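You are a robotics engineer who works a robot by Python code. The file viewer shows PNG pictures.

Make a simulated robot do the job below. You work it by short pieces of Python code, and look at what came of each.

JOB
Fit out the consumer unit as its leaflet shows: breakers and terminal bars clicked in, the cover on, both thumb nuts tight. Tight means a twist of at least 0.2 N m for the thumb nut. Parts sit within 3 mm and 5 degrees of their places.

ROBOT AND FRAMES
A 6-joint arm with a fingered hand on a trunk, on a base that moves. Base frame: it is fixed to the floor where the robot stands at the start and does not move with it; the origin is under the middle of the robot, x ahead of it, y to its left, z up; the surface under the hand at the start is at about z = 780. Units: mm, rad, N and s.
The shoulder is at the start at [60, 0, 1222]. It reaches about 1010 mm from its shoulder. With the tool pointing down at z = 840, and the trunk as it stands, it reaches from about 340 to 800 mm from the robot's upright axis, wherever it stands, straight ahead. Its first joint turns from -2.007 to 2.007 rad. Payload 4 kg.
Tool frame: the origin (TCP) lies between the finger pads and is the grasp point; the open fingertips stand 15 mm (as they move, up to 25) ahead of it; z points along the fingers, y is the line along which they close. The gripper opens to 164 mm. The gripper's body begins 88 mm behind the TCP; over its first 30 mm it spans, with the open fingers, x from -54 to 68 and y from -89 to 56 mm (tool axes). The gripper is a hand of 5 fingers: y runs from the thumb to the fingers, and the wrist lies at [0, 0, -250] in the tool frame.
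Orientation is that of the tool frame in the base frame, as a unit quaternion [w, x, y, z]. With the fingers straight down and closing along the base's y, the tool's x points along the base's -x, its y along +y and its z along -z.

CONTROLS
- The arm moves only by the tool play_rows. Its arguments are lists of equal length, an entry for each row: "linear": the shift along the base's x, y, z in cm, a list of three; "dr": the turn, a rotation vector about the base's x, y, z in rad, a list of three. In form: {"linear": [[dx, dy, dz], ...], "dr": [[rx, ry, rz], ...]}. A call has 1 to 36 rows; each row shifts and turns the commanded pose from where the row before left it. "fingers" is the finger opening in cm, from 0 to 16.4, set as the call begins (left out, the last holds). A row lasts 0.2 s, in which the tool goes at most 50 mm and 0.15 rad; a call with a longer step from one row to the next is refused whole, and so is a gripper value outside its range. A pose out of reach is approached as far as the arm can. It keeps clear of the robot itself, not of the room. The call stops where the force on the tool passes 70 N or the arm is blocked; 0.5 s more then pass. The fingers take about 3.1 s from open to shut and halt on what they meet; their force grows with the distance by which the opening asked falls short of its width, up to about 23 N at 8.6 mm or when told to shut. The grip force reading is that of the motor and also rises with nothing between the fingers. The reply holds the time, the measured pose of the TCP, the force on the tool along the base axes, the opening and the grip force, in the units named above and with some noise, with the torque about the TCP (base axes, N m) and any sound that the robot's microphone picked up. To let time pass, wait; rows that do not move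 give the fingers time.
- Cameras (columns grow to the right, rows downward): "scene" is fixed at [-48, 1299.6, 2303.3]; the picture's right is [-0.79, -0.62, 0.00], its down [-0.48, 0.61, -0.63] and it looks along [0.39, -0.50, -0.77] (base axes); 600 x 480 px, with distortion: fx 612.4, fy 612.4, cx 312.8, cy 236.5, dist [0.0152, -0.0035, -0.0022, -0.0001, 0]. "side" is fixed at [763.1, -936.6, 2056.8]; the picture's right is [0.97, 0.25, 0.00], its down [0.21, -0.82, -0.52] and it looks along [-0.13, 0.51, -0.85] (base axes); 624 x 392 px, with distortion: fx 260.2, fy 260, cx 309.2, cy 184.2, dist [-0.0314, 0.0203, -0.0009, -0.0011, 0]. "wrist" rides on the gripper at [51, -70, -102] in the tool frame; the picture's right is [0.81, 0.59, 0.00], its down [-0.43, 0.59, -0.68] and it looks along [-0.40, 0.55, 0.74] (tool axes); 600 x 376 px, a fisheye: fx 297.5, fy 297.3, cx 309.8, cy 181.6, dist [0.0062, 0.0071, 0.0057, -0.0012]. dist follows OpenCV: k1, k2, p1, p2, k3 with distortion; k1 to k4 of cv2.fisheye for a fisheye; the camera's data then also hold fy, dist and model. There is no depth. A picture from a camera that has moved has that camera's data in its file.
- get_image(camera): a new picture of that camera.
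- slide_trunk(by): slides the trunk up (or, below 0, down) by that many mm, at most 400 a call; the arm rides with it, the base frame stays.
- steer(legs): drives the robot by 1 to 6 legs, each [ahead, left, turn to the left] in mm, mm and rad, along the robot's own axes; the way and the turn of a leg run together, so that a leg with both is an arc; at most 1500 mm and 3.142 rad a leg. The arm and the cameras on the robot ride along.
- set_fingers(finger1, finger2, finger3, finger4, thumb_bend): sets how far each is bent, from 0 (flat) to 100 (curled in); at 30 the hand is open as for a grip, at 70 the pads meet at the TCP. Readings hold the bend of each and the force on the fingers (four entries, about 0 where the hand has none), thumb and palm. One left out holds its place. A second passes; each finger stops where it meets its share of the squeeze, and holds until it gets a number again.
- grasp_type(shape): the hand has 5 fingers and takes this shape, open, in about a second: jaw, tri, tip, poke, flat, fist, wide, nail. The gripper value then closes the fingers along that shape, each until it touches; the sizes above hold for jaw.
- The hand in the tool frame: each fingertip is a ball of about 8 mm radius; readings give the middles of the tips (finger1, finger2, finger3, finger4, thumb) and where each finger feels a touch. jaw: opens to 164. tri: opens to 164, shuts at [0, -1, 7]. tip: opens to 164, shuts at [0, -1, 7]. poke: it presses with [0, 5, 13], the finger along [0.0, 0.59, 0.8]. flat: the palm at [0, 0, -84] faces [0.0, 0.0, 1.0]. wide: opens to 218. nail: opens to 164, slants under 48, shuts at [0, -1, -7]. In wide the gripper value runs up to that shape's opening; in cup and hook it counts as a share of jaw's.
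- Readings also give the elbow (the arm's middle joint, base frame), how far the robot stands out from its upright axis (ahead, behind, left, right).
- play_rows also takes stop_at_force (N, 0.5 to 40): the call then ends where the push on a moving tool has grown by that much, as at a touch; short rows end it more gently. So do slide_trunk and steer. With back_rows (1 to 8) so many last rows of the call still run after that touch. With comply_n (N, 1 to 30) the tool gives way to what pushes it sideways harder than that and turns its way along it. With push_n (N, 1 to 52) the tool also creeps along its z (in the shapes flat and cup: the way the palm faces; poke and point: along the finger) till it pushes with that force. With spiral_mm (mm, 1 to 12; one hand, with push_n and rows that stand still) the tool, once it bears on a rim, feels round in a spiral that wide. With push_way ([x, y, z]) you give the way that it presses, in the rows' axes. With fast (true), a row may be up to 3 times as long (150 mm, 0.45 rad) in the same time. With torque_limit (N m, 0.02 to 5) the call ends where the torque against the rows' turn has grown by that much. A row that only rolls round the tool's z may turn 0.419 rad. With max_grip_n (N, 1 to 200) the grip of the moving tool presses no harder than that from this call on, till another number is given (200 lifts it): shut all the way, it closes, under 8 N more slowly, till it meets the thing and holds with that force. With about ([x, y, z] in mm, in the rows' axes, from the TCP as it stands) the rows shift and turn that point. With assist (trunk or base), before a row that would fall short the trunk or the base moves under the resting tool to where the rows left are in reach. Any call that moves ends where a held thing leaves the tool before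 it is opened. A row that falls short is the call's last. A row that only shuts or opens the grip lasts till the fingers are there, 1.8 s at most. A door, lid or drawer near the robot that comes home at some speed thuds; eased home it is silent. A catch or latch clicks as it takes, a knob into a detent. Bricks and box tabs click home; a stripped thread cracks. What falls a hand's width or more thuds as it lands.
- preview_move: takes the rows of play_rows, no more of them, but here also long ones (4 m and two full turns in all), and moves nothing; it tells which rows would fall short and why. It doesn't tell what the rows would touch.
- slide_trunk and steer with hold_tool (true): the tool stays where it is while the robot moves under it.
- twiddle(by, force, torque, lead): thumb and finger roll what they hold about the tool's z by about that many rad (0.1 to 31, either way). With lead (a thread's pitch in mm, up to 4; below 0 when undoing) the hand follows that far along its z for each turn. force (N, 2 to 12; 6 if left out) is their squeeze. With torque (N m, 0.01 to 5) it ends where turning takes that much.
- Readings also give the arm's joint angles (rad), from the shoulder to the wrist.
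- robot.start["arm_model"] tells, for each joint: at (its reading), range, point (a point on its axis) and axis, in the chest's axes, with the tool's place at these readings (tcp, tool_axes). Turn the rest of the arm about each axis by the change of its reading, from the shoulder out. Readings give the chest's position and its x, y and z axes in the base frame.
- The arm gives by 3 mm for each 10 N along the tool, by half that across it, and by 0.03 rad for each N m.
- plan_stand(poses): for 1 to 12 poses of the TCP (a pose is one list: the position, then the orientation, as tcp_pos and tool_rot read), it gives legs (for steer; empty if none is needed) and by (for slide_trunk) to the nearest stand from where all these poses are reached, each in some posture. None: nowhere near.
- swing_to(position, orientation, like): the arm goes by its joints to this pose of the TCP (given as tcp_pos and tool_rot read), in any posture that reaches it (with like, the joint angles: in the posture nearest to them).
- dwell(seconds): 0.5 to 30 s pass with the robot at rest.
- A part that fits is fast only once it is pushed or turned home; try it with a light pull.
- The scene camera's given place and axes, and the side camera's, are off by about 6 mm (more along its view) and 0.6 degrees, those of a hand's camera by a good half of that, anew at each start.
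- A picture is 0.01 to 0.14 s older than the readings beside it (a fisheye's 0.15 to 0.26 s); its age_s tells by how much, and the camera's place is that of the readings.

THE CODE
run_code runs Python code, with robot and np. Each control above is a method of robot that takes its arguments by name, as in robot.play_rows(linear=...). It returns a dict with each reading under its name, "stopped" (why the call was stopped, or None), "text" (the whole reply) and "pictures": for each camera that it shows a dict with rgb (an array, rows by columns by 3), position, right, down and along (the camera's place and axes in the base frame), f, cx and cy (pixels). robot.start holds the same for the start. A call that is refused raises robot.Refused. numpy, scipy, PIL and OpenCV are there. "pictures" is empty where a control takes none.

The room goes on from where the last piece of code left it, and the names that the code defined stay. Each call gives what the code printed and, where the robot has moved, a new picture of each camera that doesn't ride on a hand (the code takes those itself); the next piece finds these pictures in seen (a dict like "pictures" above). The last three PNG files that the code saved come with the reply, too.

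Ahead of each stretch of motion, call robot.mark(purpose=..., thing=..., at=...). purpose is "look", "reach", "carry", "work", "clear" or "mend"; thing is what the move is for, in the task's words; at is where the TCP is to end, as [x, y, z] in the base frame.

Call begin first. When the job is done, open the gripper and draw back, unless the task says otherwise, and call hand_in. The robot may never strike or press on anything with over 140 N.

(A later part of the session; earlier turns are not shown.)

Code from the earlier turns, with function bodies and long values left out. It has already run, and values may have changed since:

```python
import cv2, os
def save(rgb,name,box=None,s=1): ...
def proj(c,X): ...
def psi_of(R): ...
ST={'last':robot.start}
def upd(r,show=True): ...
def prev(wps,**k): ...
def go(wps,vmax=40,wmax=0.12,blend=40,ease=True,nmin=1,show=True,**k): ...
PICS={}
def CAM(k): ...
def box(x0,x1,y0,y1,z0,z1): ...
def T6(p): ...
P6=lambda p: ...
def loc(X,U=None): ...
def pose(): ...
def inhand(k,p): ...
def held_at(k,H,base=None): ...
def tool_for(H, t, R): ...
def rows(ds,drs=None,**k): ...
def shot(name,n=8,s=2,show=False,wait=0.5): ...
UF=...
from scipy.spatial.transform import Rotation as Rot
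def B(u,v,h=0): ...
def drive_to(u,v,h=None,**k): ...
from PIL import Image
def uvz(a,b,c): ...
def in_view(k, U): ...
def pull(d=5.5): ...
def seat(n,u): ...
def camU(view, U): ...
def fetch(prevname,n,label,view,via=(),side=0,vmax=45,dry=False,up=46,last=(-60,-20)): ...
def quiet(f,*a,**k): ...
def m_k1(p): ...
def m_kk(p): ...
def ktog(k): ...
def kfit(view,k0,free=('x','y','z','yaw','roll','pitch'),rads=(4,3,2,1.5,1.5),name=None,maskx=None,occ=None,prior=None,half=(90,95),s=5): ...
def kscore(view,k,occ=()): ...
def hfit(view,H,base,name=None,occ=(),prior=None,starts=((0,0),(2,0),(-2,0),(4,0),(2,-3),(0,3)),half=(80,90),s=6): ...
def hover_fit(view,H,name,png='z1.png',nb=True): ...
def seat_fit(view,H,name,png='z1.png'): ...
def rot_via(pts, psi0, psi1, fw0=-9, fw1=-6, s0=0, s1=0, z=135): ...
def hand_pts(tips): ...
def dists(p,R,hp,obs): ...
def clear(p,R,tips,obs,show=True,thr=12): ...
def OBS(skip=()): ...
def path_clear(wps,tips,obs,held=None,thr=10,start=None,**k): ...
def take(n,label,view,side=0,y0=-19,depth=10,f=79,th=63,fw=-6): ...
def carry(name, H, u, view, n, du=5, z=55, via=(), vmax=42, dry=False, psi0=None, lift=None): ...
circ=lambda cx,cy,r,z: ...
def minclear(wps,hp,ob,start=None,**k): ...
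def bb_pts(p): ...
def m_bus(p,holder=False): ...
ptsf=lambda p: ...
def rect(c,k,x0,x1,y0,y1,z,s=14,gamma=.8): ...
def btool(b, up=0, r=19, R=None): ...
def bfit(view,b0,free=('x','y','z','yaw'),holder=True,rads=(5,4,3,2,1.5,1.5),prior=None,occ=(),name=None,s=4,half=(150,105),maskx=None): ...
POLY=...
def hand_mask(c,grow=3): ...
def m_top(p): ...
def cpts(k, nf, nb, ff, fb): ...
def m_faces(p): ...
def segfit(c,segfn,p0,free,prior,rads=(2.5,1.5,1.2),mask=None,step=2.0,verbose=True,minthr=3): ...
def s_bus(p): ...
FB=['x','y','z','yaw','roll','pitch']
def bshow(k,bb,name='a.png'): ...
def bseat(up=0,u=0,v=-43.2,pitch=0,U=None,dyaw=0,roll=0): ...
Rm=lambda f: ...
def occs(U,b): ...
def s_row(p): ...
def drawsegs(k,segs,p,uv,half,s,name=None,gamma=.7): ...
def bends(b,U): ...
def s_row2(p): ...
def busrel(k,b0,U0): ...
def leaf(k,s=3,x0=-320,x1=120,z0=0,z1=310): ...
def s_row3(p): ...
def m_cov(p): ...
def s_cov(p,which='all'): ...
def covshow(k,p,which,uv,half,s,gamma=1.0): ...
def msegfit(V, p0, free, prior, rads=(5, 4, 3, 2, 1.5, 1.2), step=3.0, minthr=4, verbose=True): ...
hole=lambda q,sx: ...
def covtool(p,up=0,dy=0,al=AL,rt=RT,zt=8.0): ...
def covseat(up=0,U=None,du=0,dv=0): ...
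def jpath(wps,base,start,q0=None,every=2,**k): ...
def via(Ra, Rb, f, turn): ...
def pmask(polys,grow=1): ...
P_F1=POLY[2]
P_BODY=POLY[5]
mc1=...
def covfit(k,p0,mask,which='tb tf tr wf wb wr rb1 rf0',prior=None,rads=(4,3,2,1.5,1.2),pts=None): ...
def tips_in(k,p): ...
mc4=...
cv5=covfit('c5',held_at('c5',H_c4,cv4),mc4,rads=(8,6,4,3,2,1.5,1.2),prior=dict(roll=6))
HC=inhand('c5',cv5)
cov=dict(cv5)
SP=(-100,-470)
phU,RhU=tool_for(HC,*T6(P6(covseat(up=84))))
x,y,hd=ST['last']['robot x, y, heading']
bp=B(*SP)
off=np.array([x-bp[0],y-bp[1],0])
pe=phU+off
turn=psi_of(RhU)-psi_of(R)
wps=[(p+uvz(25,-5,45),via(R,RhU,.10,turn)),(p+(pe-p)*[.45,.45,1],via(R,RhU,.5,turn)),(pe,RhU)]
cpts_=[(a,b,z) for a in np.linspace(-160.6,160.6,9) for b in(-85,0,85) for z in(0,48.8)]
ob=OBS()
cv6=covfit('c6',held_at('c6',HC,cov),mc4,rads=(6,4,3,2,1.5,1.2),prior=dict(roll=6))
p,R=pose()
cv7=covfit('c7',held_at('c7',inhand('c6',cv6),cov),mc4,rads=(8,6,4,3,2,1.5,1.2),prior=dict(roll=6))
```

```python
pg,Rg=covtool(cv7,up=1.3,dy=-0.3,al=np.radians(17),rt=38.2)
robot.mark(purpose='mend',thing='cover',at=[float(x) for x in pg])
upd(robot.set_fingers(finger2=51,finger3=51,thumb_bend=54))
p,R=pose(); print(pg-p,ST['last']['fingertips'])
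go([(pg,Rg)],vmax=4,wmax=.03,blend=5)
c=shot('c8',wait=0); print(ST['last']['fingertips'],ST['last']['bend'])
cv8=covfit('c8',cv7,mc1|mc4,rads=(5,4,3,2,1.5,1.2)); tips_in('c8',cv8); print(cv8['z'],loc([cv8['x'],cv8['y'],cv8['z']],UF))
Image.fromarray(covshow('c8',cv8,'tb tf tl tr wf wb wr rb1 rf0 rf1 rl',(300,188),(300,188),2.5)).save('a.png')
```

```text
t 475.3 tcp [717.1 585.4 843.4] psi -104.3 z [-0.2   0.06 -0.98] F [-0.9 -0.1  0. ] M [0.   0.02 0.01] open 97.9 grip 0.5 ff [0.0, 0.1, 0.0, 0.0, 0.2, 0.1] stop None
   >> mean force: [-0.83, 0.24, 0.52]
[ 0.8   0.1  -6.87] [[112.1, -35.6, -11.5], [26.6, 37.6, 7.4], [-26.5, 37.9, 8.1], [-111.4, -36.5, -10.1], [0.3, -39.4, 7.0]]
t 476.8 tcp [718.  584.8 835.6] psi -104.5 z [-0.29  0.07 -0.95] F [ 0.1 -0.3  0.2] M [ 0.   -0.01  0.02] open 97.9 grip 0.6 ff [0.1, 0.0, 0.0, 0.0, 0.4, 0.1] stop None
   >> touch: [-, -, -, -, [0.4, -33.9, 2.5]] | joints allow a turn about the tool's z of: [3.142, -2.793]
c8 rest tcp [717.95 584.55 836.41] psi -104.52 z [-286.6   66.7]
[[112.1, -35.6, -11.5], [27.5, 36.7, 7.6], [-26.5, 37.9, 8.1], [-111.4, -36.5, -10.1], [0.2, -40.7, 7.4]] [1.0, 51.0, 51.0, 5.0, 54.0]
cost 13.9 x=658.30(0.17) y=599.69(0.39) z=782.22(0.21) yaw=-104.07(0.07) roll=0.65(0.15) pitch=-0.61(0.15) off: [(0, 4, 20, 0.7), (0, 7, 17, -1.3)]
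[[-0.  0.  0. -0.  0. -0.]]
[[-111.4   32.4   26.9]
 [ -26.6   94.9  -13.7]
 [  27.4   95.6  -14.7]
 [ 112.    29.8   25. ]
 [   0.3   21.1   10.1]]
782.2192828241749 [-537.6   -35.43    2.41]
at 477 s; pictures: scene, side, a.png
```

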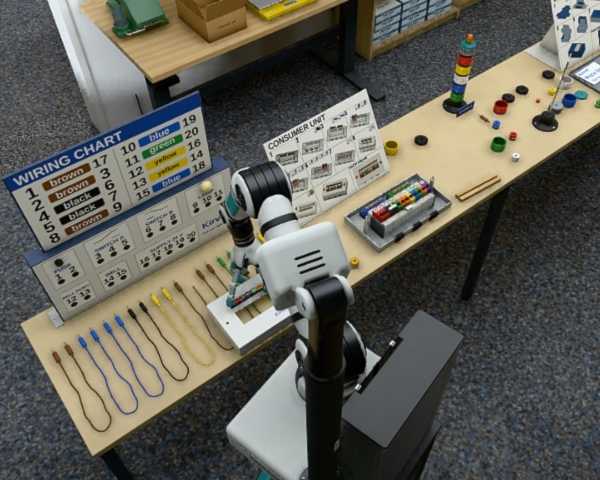

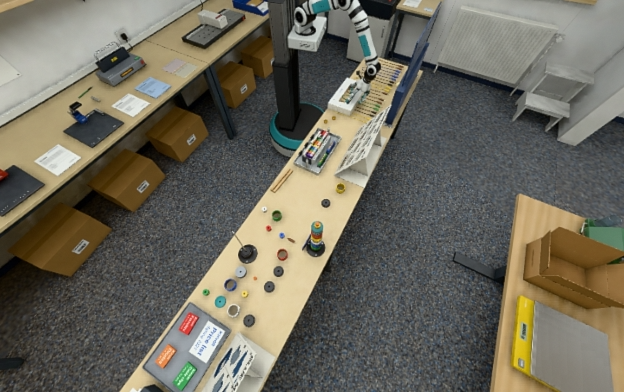

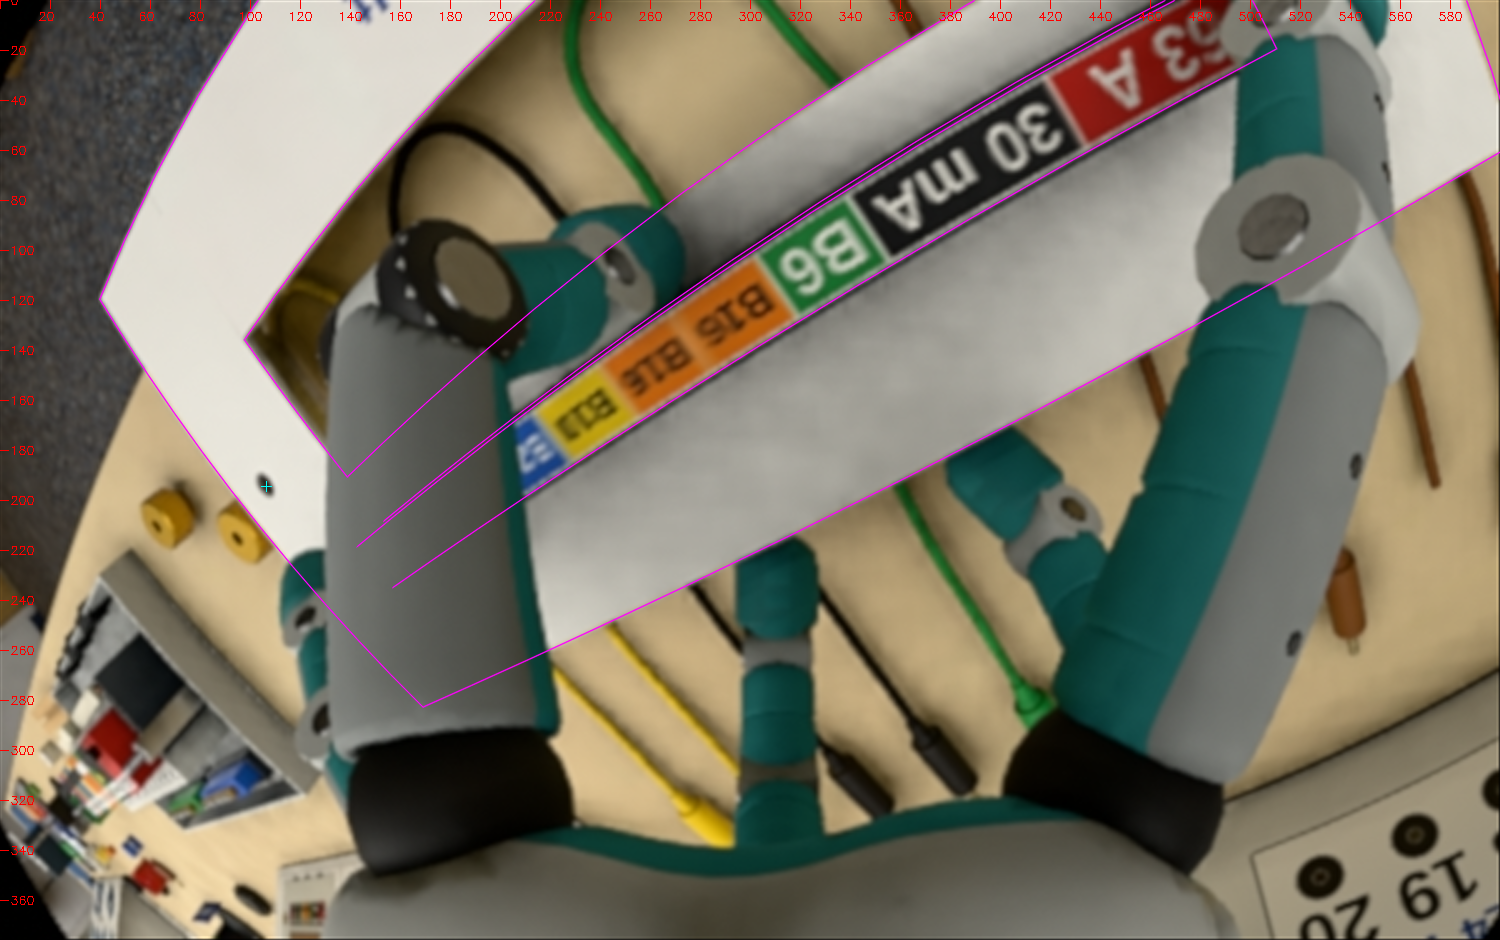

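```python
upd(robot.set_fingers(finger2=68,finger3=68,thumb_bend=66))
c=shot('c9',wait=0.5); print(ST['last']['fingertips'],ST['last']['bend'])
cv9=covfit('c9',cv8,mc4,rads=(5,4,3,2,1.5,1.2)); tips_in('c9',cv9); print(cv9['z'],loc([cv9['x'],cv9['y'],cv9['z']],UF))
Image.fromarray(covshow('c9',cv9,'tb tf tl tr wf wb wr rb1 rf0 rf1 rl',(300,188),(300,188),2.5)).save('a.png')
```

```text
t 478.1 tcp [721.6 584.1 839.6] psi -104.7 z [-0.28  0.07 -0.96] F [ 2.8 -0.3  6.3] M [-0.03 -0.22 -0.04] open 98.7 grip 6.9 ff [0.1, 4.3, 3.9, 0.0, 5.0, 0.0] stop None
   >> mean force: [1.19, -0.05, 3.68] | touch: [-, [24.0, 26.3, 15.1], [-23.8, 26.7, 14.8], -, [-0.1, -33.9, 9.0]]
t 478.6 tcp [721.6 584.1 839.7] psi -104.7 z [-0.28  0.06 -0.96] F [ 3.7 -0.9  6.2] M [-0.07 -0.2   0.02] open 98.7 grip 6.6 ff [0.0, 4.2, 3.9, 0.0, 5.3, 0.1] stop None
   >> mean force: [3.89, -1.0, 6.03] | touch: [-, [23.5, 27.0, 15.5], [-24.2, 26.7, 15.6], -, [0.3, -33.6, 9.0]]
c9 rest tcp [721.04 583.33 839.  ] psi -104.59 z [-276.3   64.6]
[[112.1, -35.6, -11.5], [24.0, 33.4, 13.0], [-24.0, 33.1, 14.3], [-111.4, -36.5, -10.1], [0.0, -38.0, 11.9]] [1.0, 52.0, 52.0, 5.0, 59.0]
cost 17.3 x=661.24(0.24) y=601.82(0.59) z=781.02(0.34) yaw=-103.74(0.13) roll=0.14(0.24) pitch=-1.26(0.24) off: [(0, 4, 1, -0.4), (0, 5, 11, 0.6), (0, 7, 8, 0.6)]
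[[-0. -0.  0. -0.  0.  0.]]
[[-107.1   33.2   31.9]
 [ -18.9   91.2  -12.7]
 [  29.    89.9  -14.6]
 [ 116.3   29.1   27.4]
 [   4.5   22.8    8.4]]
781.0173097975695 [-540.39  -33.1     1.21]
at 479 s; pictures: scene, side, a.png
```

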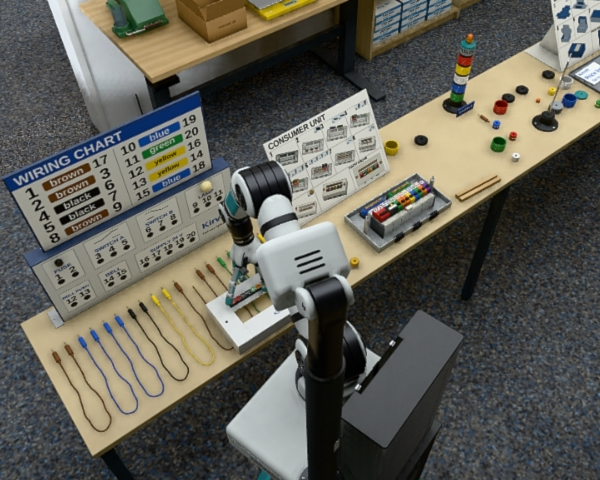

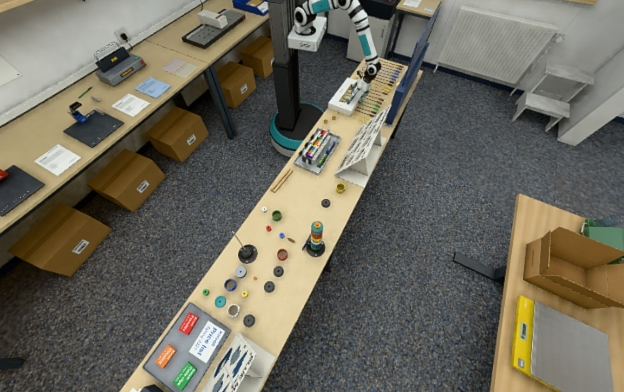

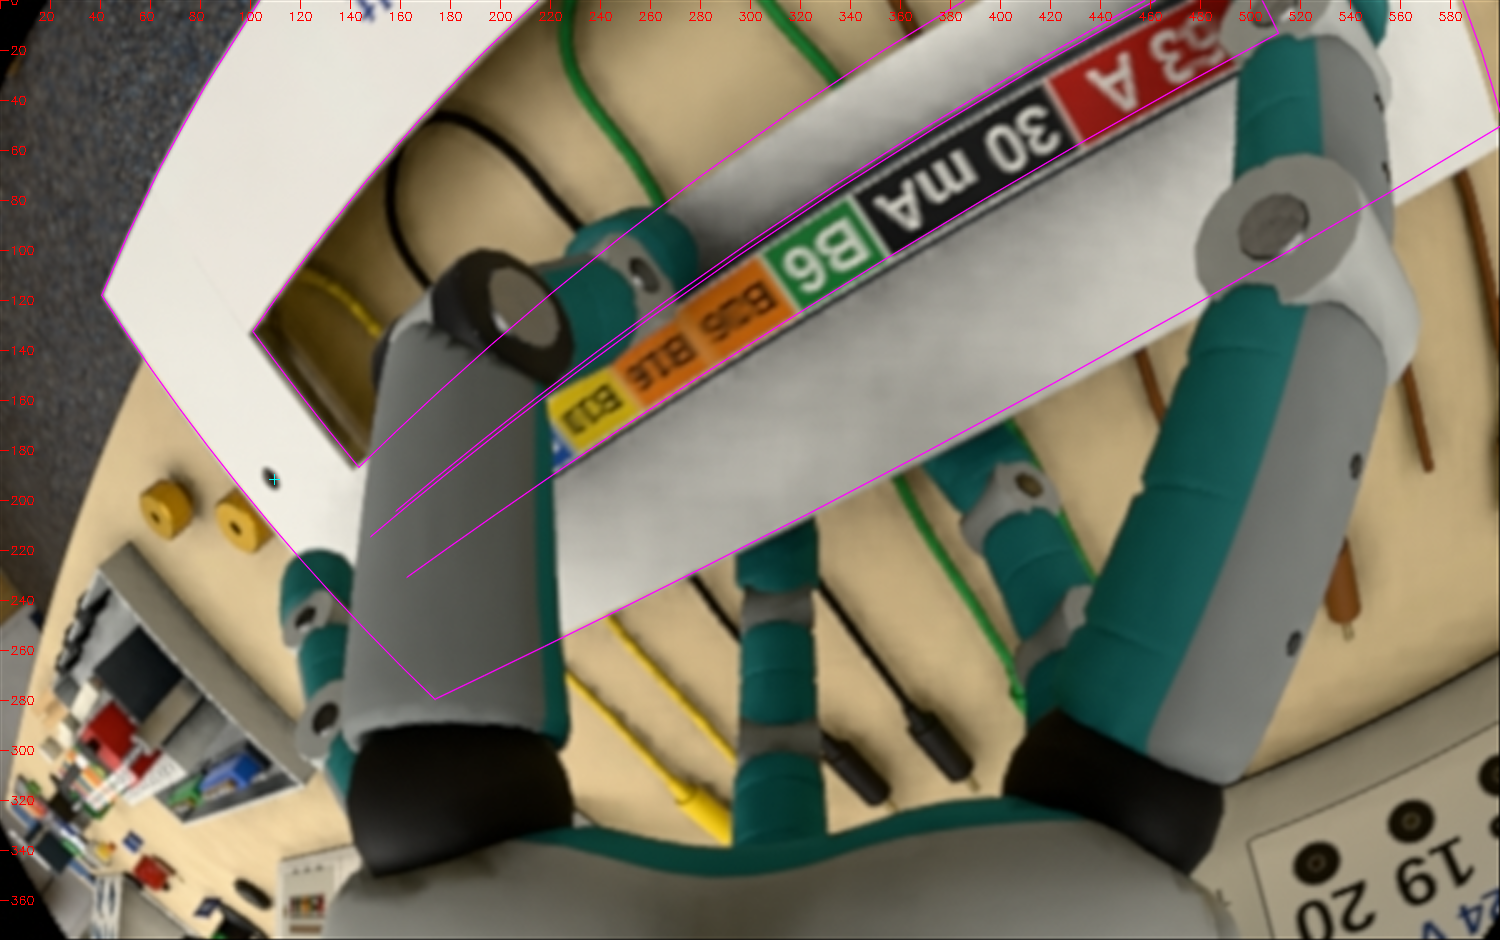

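```python
rows([[0,0,1.5],[0,0,1.5]])
upd(robot.set_fingers(finger2=72,finger3=72,thumb_bend=68))
c=shot('c10',wait=0.5); print(ST['last']['fingertips'],ST['last']['bend'])
def covfit2(k,p0,mask,**kw):
    # coarse-to-fine, outer edges first
    p=msegfit([dict(c=k,seg=lambda p:s_cov(p,'tb tf tr wf wb'),mask=mask)],p0,FB,dict(x=3,y=3,z=4,roll=4,pitch=3,yaw=2),rads=(10,7,5,3),minthr=12,verbose=False)[0]
    return covfit(k,p,mask,which='tb tf tl tr wf wb wr rb1',rads=(2,1.5,1.2),**kw)
cv10=covfit2('c10',cv8,mc4); tips_in('c10',cv10); print(cv10['z'],loc([cv10['x'],cv10['y'],cv10['z']],UF))
Image.fromarray(covshow('c10',cv10,'tb tf tl tr wf wb wr rb1 rf0 rf1 rl',(300,188),(300,188),2.5)).save('a.png')
```

```text
t 479.2 tcp [720.1 584.6 839. ] psi -104.7 z [-0.28  0.07 -0.96] F [ 2.3 -1.3  1.5] M [-0.07 -0.22  0.  ] open 98.7 grip 5.9 ff [0.1, 3.5, 3.2, 0.0, 4.8, 0.0] stop None
   >> touch: [-, [23.5, 26.7, 15.0], [-22.6, 27.5, 15.5], -, [0.5, -32.9, 7.8]] | joints allow a turn about the tool's z of: [3.142, -2.793]
t 480.1 tcp [719.6 584.4 840.7] psi -104.6 z [-0.29  0.07 -0.96] F [ 0.8 -0.6  5.8] M [-0.01  0.05 -0.04] open 99.0 grip 11.7 ff [0.0, 5.5, 5.4, 0.0, 12.5, 0.0] stop None
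   >> mean force: [1.91, -0.61, 4.18] | touch: [-, [22.0, 25.5, 14.6], [-22.1, 26.7, 15.6], -, [0.3, -34.9, 10.6]]
t 480.6 tcp [719.7 584.4 840.7] psi -104.6 z [-0.29  0.07 -0.95] F [1.9 0.3 5.6] M [ 0.01  0.02 -0.02] open 99.0 grip 11.6 ff [0.1, 5.5, 5.6, 0.0, 12.6, 0.1] stop None
   >> mean force: [1.87, -0.33, 5.71] | touch: [-, [22.2, 25.8, 15.3], [-22.4, 27.0, 15.2], -, [-0.4, -35.4, 10.2]]
c10 rest tcp [719.22 584.56 839.56] psi -104.59 z [-287.4   69.3]
[[112.1, -35.6, -11.5], [21.9, 31.7, 12.8], [-22.4, 32.1, 14.5], [-111.4, -36.5, -10.1], [-0.1, -37.7, 14.3]] [1.0, 53.0, 53.0, 5.0, 63.0]
cost 9.7 x=658.91(0.17) y=600.14(0.36) z=780.78(0.23) yaw=-104.39(0.07) roll=0.66(0.16) pitch=-0.52(0.16) off: [(0, 5, 20, 0.6)]
[[ 0.  0.  0. -0. -0. -0.]]
[[-111.4   32.8   31.6]
 [ -21.3   89.3  -12.6]
 [  23.    89.   -14.5]
 [ 112.    31.1   29.6]
 [   0.6   22.7    7.2]]
780.7757372184778 [-538.19  -34.95    0.97]
at 481 s; pictures: scene, side, a.png
```

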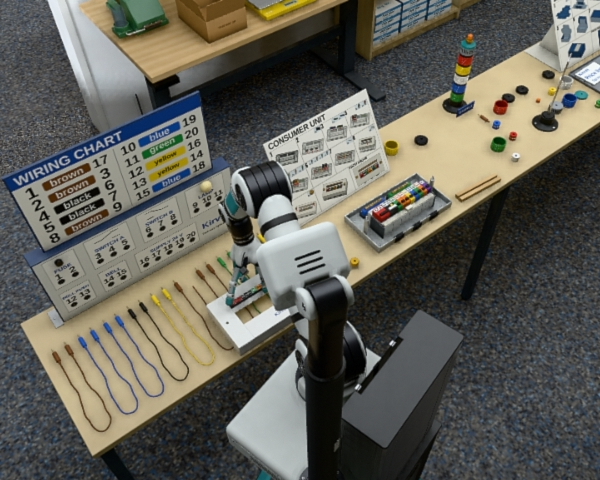

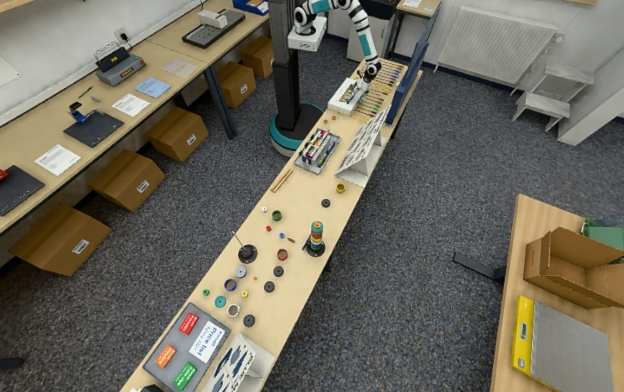

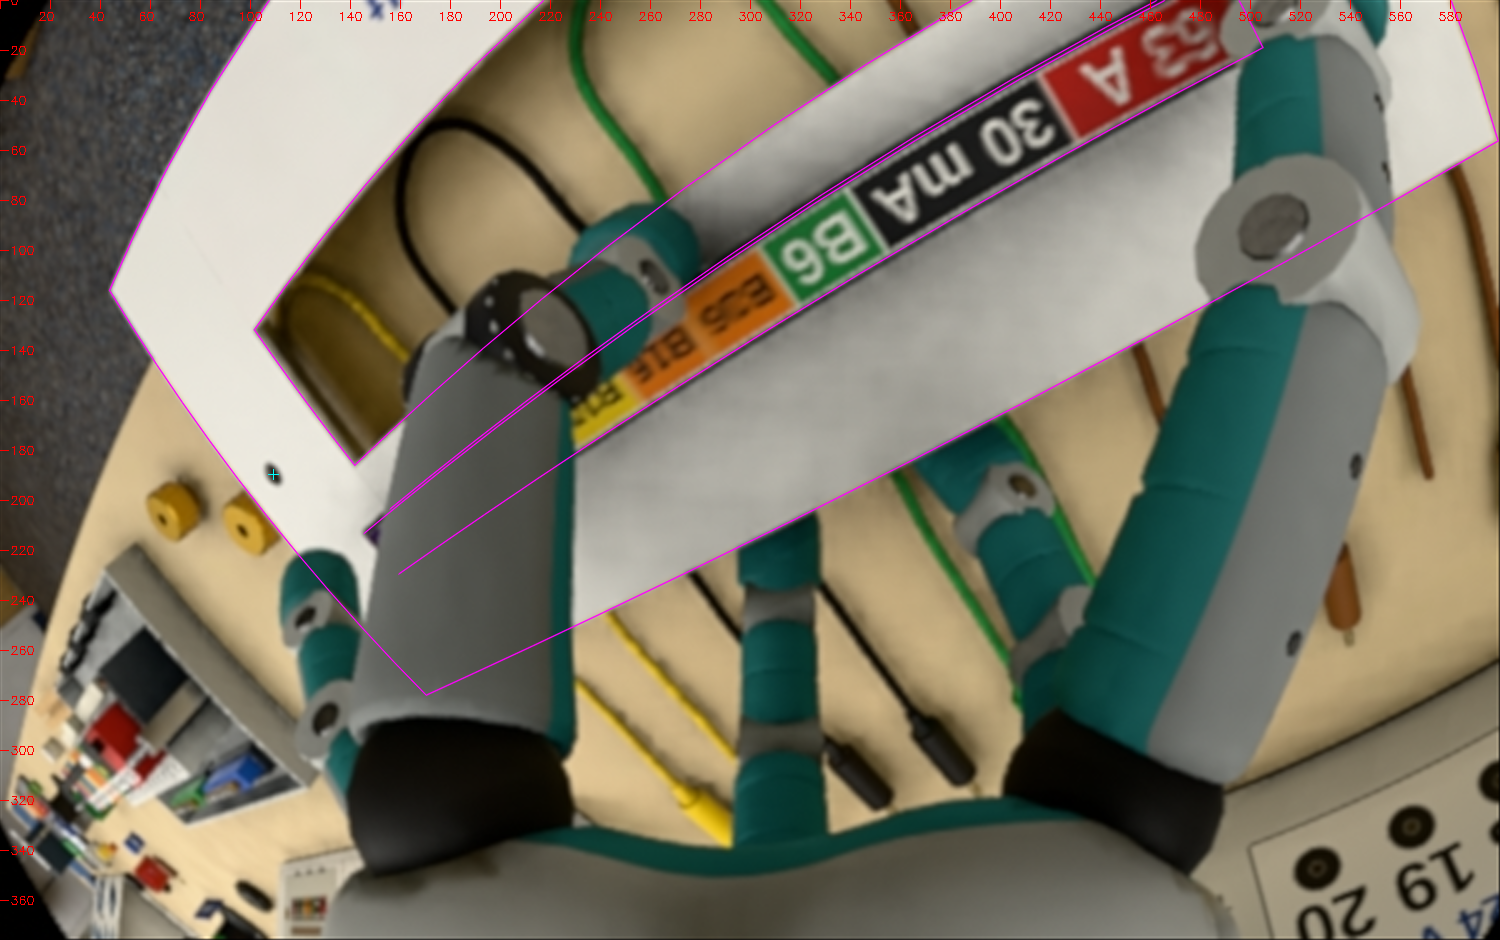

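```python
H10=inhand('c10',cv10)
robot.mark(purpose='carry',thing='cover',at=[float(a) for a in tool_for(H10,*T6(P6(covseat())))[0]])
rows([[0,0,z] for z in(3,8,16,24,26,20,11,4)])
c=shot('c11',wait=0); print(ST['last']['fingertips'],ST['last']['bend'])
mc5=pmask([[(138,300),(150,160),(178,125),(188,108),(210,104),(228,95),(238,79),(262,80),(281,98),(278,122),(250,146),(238,165),(232,290),(232,376),(128,376)],
 [(358,182),(380,166),(398,168),(425,195),(450,230),(415,285),(380,215)],[(292,215),(311,200),(332,210),(332,340),(292,340)],P_F1,P_BODY,POLY[3]],3)
cv11=covfit2('c11',held_at('c11',H10,cv10),mc5); tips_in('c11',cv11); print(cv11['z'],loc([cv11['x'],cv11['y'],cv11['z']],UF))
Image.fromarray(covshow('c11',cv11,'tb tf tl tr wf wb wr rb1 rf0 rf1 rl',(300,188),(300,188),2.5)).save('a.png')
```

```text
t 483.3 tcp [716.2 583.8 950.3] psi -104.6 z [-0.28  0.07 -0.96] F [-0.6  0.2 -1.9] M [-0.1  -0.16  0.01] open 99.1 grip 9.9 ff [0.0, 4.8, 4.9, 0.0, 10.1, 0.1] stop None
   >> touch: [-, [22.0, 25.8, 15.3], [-21.8, 26.2, 14.5], -, [0.6, -33.2, 7.7]] | joints allow a turn about the tool's z of: [3.142, -2.793]
c11 rest tcp [717.45 584.13 951.2 ] psi -104.56 z [-282.8   66.9]
[[112.1, -35.6, -11.5], [21.9, 31.7, 12.8], [-22.4, 32.1, 14.5], [-111.4, -36.5, -10.1], [-0.1, -37.7, 14.3]] [1.0, 53.0, 53.0, 5.0, 63.0]
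cost 7.5 x=657.40(0.20) y=599.24(0.38) z=890.93(0.24) yaw=-104.03(0.08) roll=1.28(0.17) pitch=-0.56(0.17) off: [(0, 5, 20, 0.6)]
[[ 0.  0.  0. -0. -0. -0.]]
[[-111.5   33.9   32.5]
 [ -21.1   89.6  -11.9]
 [  23.2   89.1  -13.8]
 [ 111.9   30.9   30.6]
 [   0.5   23.     8.2]]
890.9263819336762 [-536.95  -36.19  111.12]
at 483 s; pictures: scene, side, a.png
```

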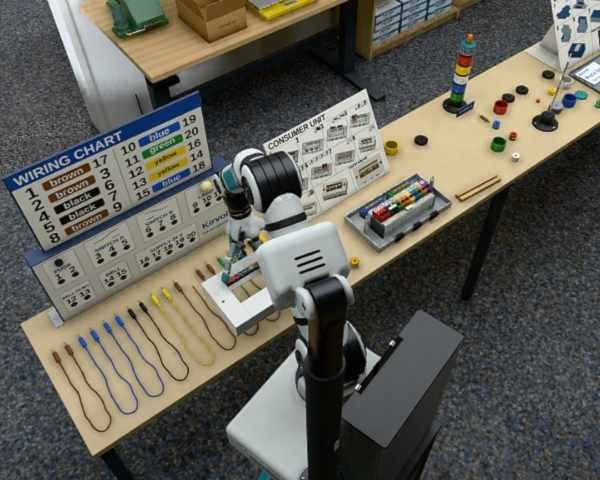

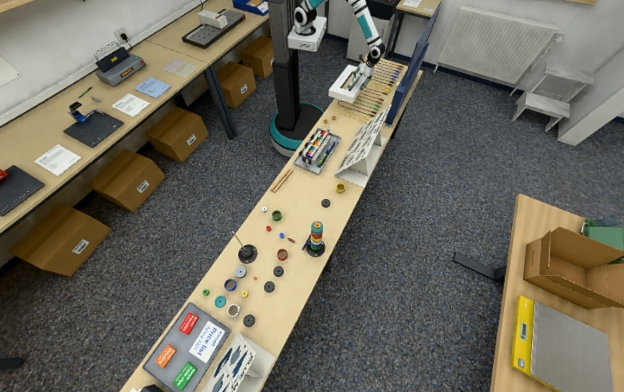

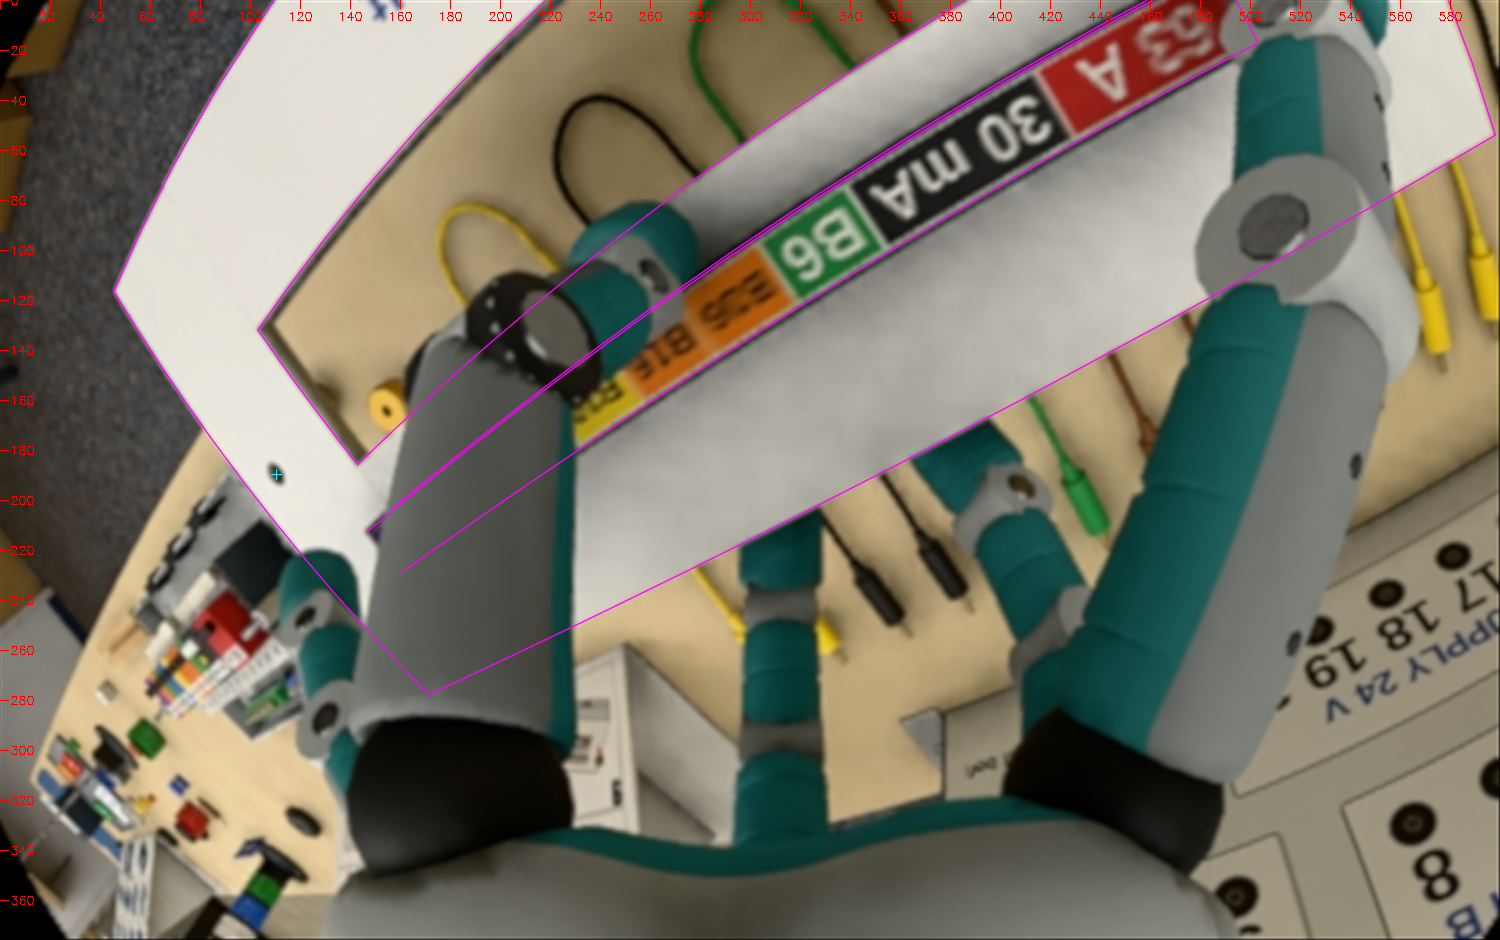

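```python
H11=inhand('c11',cv11)
x,y,hd=ST['last']['robot x, y, heading']; bl=loc([x,y,0],UF)
drive_to(bl[0]+540,bl[1]+36.5)
c=shot('c12',wait=0); print(ST['last']['fingertips'],ST['last']['bend'])
cv12=covfit2('c12',held_at('c12',H11,cv11),mc5); tips_in('c12',cv12); print(cv12['z'],loc([cv12['x'],cv12['y'],cv12['z']],UF))
Image.fromarray(covshow('c12',cv12,'tb tf tl tr wf wb wr rb1 rf0 rf1 rl',(300,188),(300,188),3)).save('a.png')
```

```text
leg [-101.9 -531.6    0. ]
t 486.8 tcp [616.   49.8 951.9] psi -104.9 z [-0.28  0.07 -0.96] F [-0.5 -0.3 -3.1] M [-0.03 -0.17  0.03] open 99.1 grip 9.9 ff [0.0, 4.9, 4.9, 0.0, 10.1, 0.0] stop None
   >> touch: [-, [21.6, 25.5, 14.5], [-21.7, 26.7, 14.5], -, [0.0, -34.5, 7.4]]
[122.5, 284.7, -0.001] [-100.8  -477.59 -779.81]
c12 rest tcp [615.79  49.77 951.25] psi -105.08 z [-282.3   75.5]
[[112.1, -35.6, -11.5], [21.9, 31.7, 12.8], [-22.5, 32.6, 13.2], [-111.4, -36.5, -10.1], [-0.1, -37.7, 14.3]] [1.0, 53.0, 53.0, 5.0, 63.0]
cost 7.7 x=555.91(0.19) y=65.94(0.38) z=891.20(0.23) yaw=-104.65(0.08) roll=1.27(0.16) pitch=-0.29(0.16) off: [(0, 5, 20, 0.6)]
[[-0. -0. -0.  0.  0.  0.]]
[[-111.4   34.    32.4]
 [ -21.    89.6  -12.1]
 [  23.4   90.   -13. ]
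 [ 112.1   31.    30.4]
 [   0.6   23.1    8.1]]
891.2003236872249 [  4.95  -3.76 111.39]
at 487 s; pictures: scene, side, a.png
```

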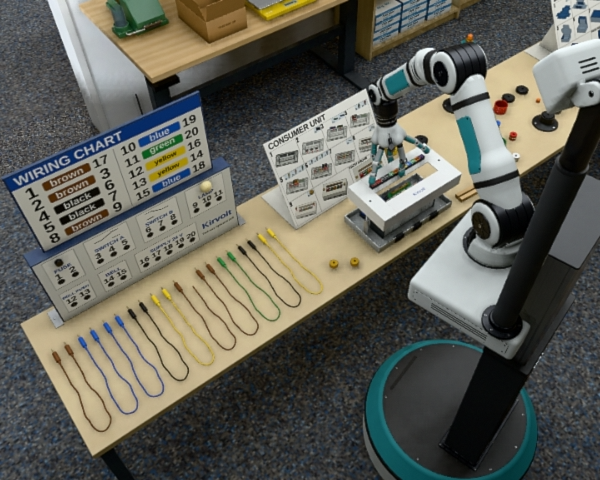

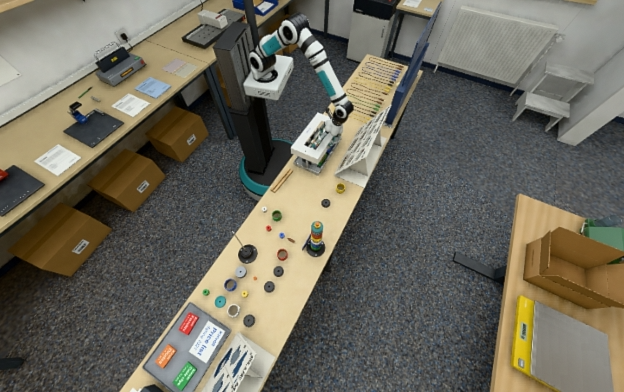

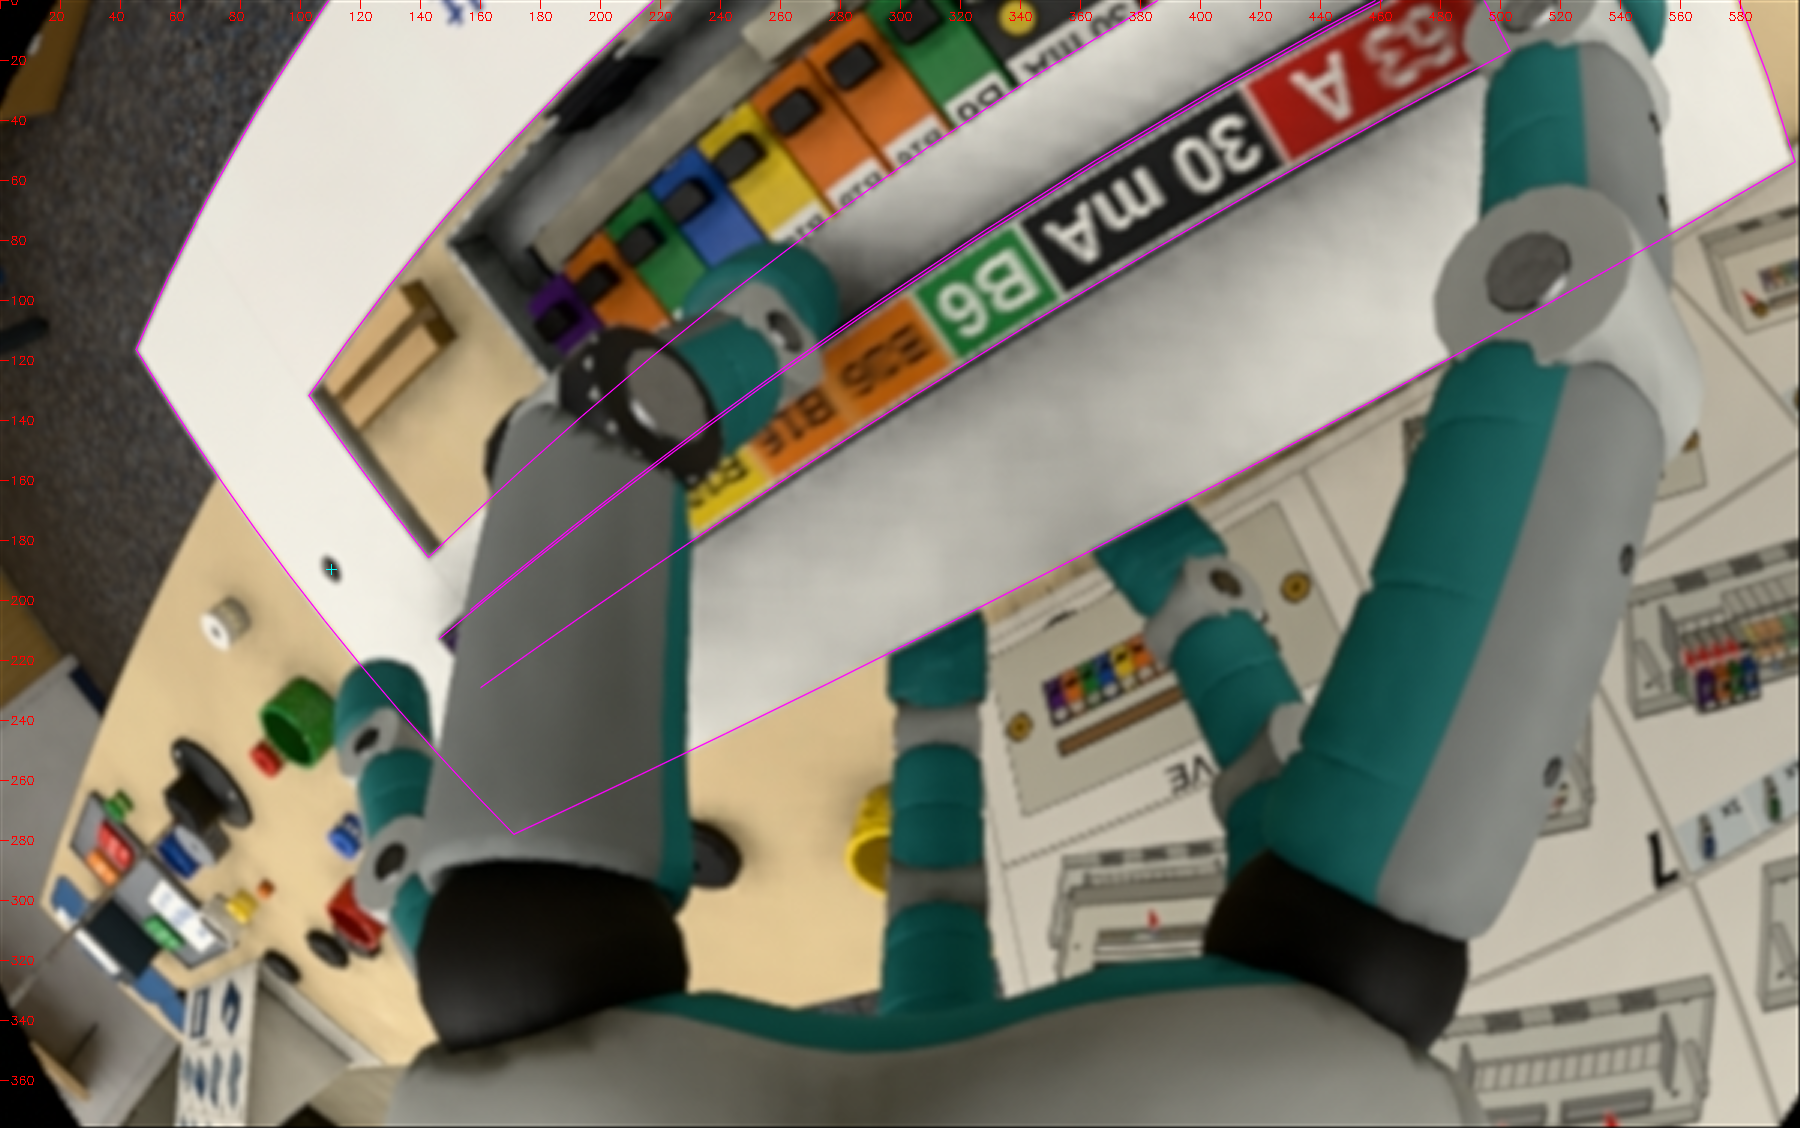

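```python
def winmask(k,p,base,inset=2.5):
    t,R=T6(P6(p)); a=p['wl']/2-inset; y0,y1=p['w0']+inset,p['w1']-1.5; z=p['H']
    pts=[(x,y0,z) for x in np.linspace(-a,a,30)]+[(a,y,z) for y in np.linspace(y0,y1,8)]+[(x,y1,z) for x in np.linspace(a,-a,30)]
    u=proj(CAM(k),np.array(pts)@R.T+t); m=np.zeros((376,600),np.uint8); cv2.fillPoly(m,[u.round().astype(np.int32)],1)
    return (m==0)|base
def s_top(p):
    G,nf,vc=81.6,-29.95,-7.95; S=[[(-17,nf,G),(107,nf,G)]]
    for u in(-36,-18,18,36,54,72,90): S.append([(u,nf+17,G),(u,nf+30,G)])
    S.append([(107.35,nf,G),(107.35,nf+28,G)])
    for u in(-27,-9,9,27,45,63,81):
        S.append([(u-7.6,vc+8.7,G),(u+7.6,vc+8.7,G)])
    S.append([(-70,vc+8.7,G),(-38,vc+8.7,G)])
    for u in(-27,-9,9,27,45,63,81,99):
        S.append([(u-5,vc-14.95,G+8.5),(u+5,vc-14.95,G+8.5)]); S.append([(u+5,vc-14.95,G+8.5),(u+5,vc-7.15,G+8.5)])
    return S
def rowfit(k,p,U0,rads=(6,4,3,2,1.5,1.2),name='a.png'):
    m=winmask(k,p,mc5)
    Rw=msegfit([dict(c=k,seg=s_top,mask=m,step=1.5)],U0,FB,dict(x=4,y=4,z=1.5,yaw=.5,roll=.2,pitch=.2),rads=rads)[0]
    print({a:round(Rw[a]-UF[a],2) for a in FB})
    drawsegs(k,s_top(Rw),Rw,(260,75),(150,75),6,name); return Rw
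def covrel(p,U):
    t,R=T6(P6(p)); tu,Ru=T6(P6(U)); f=lambda X:(Ru.T@(t+R@np.array(X,float)-tu)).round(2)
    print('holes L',f([-p['hx'],p['hy'],p['H']-2.2]),'R',f([p['hx'],p['hy'],p['H']-2.2]),'window mid',f([0,(p['w0']+p['w1'])/2,p['H']]),'rot',np.degrees(Rot.from_matrix(Ru.T@R).as_rotvec()).round(2))
U0=dict(UF); U0['z']-=1.5
RW12=rowfit('c12',cv12,U0); covrel(cv12,RW12)
```

```text
cost 9.0 x=560.24(0.33) y=70.18(0.35) z=778.35(0.68) yaw=-104.17(0.11) roll=0.02(0.20) pitch=0.01(0.19) off: [(0, 3, 6, -0.5), (0, 4, 5, 1.0), (0, 5, 1, -0.7), (0, 20, 3, 0.5), (0, 22, 3, 0.4), (0, 24, 3, -1.0), (0, 25, 4, -0.5), (0, 26, 3, -0.7), (0, 27, 4, -0.4)]
[[ 0. -0. -0. -0.  0.  0.]]
{'x': -0.52, 'y': 0.36, 'z': -1.46, 'yaw': 0.03, 'roll': 0.02, 'pitch': 0.01}
holes L [-138.17   -2.68  158.7 ] R [147.97  -5.09 160.18] window mid [  4.82 -12.1  161.46] rot [ 1.25 -0.3  -0.48]
at 487 s; pictures: a.png
```

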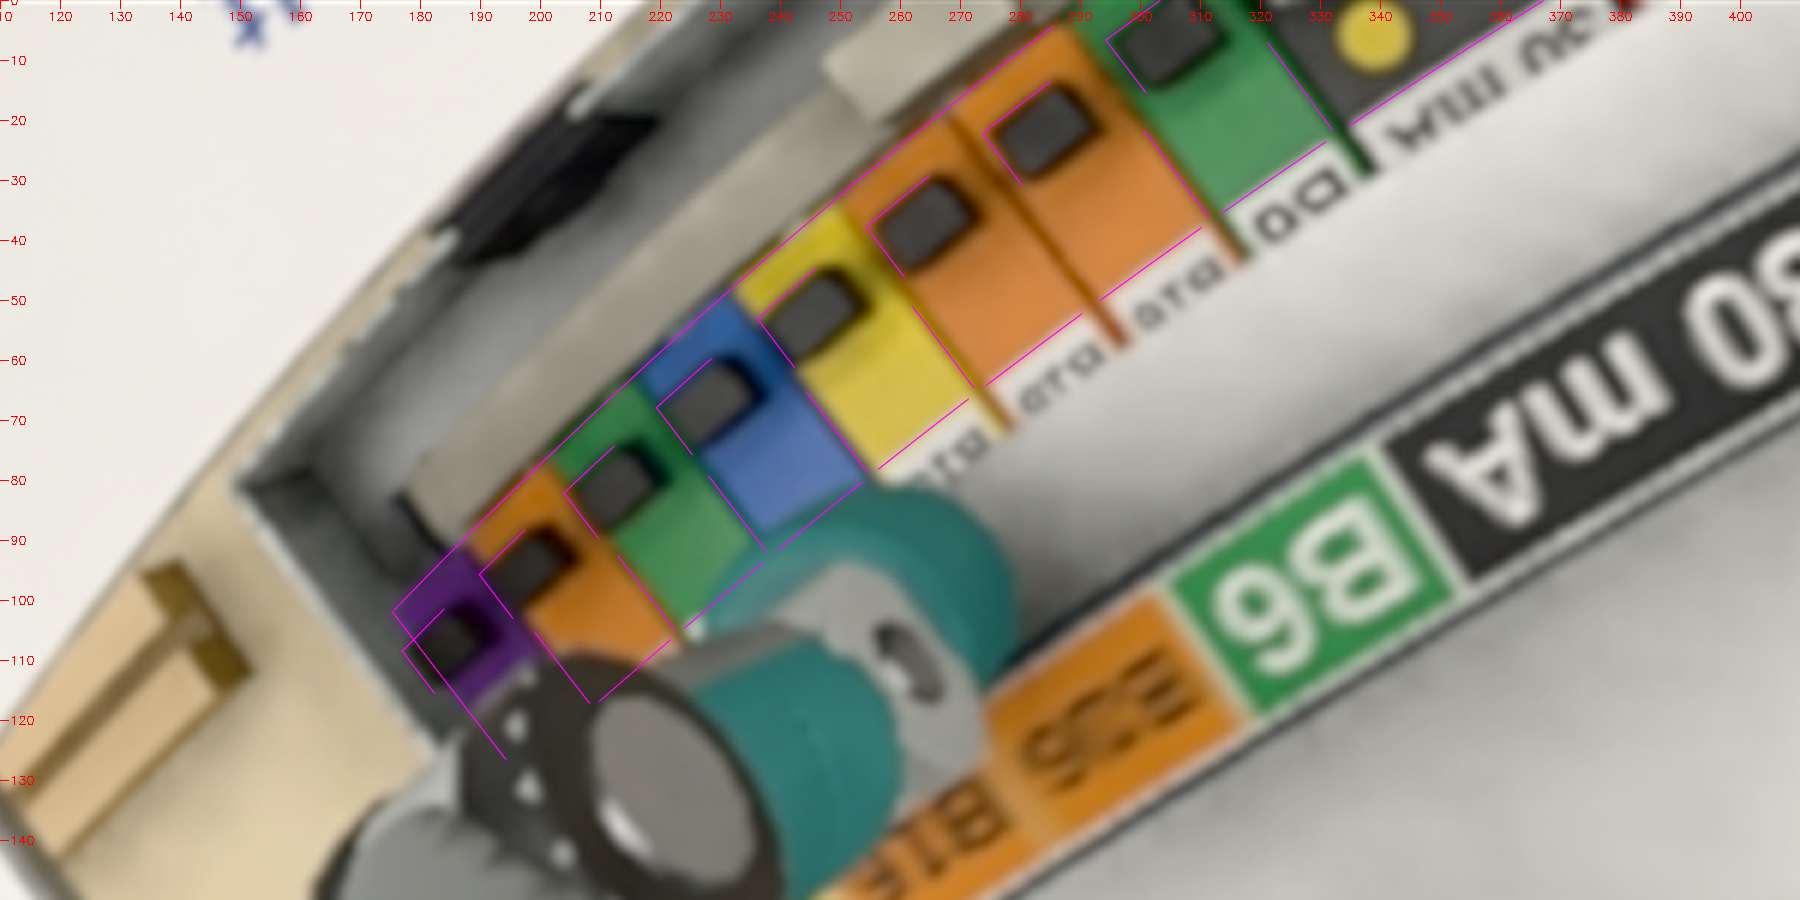

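```python
H12=inhand('c12',cv12)
pt,Rt=tool_for(H12,*T6(P6(covseat(up=22,U=RW12,dv=-0.2))))
p,R=pose(); print(pt-p)
go([(np.r_[pt[:2],p[2]-22],Rt),(pt,Rt)],vmax=12,wmax=.03,blend=10)
c=shot('c13',wait=0.5); print(ST['last']['fingertips'],ST['last']['bend'])
cv13=covfit2('c13',held_at('c13',H12,cv12),mc5); tips_in('c13',cv13)
RW13=rowfit('c13',cv13,RW12); covrel(cv13,RW13)
save(c['rgb'],'b.png',None,2)
```

```text
[  5.82   4.07 -66.51]
t 488.7 tcp [620.9  54.7 885.2] psi -104.3 z [-0.3   0.08 -0.95] F [-0.1  0.2 -2.7] M [-0.08 -0.17  0.  ] open 99.1 grip 10.0 ff [0.1, 4.9, 5.0, 0.0, 10.0, 0.0] stop None
   >> touch: [-, [22.6, 26.4, 15.7], [-21.7, 27.4, 15.6], -, [-0.5, -33.8, 7.9]] | joints allow a turn about the tool's z of: [3.142, -2.793]
t 489.2 tcp [621.1  54.7 885. ] psi -104.3 z [-0.3   0.08 -0.95] F [ 0.1  0.6 -2.2] M [-0.07 -0.16 -0.01] open 99.1 grip 9.5 ff [0.0, 4.9, 5.1, 0.1, 10.0, 0.0] stop None
   >> mean force: [-0.2, -0.36, -2.69] | touch: [-, [21.7, 25.8, 14.8], [-22.1, 26.6, 16.0], -, [0.2, -33.5, 7.7]]
c13 rest tcp [621.75  53.38 885.5 ] psi -104.29 z [-299.9   84.9]
[[112.1, -35.6, -11.5], [21.9, 31.7, 12.8], [-22.5, 32.6, 13.2], [-111.4, -36.5, -10.1], [-0.1, -37.7, 14.3]] [1.0, 53.0, 53.0, 5.0, 63.0]
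cost 4.5 x=560.52(0.20) y=69.62(0.40) z=826.58(0.23) yaw=-103.95(0.07) roll=-0.10(0.17) pitch=0.18(0.16) off: []
[[-0. -0.  0.  0.  0.  0.]]
[[-111.4   33.9   32.7]
 [ -21.    89.6  -11.7]
 [  23.4   89.9  -12.5]
 [ 112.    30.7   30.6]
 [   0.6   23.     8.3]]
cost 11.3 x=560.84(0.34) y=69.19(0.35) z=779.28(0.44) yaw=-103.97(0.10) roll=0.07(0.19) pitch=-0.12(0.17) off: [(0, 1, 4, 0.4), (0, 4, 6, -0.4), (0, 28, 3, -0.5), (0, 29, 4, -0.5)]
[[-0.  0. -0. -0. -0. -0.]]
{'x': 0.07, 'y': -0.63, 'z': -0.53, 'yaw': 0.23, 'roll': 0.07, 'pitch': -0.12}
holes L [-143.07   -0.03   94.64] R [143.07   0.08  93.16] window mid [ 0.01 -8.13 96.12] rot [-0.17  0.3   0.02]
at 489 s; pictures: scene, side, a.png, b.png
```

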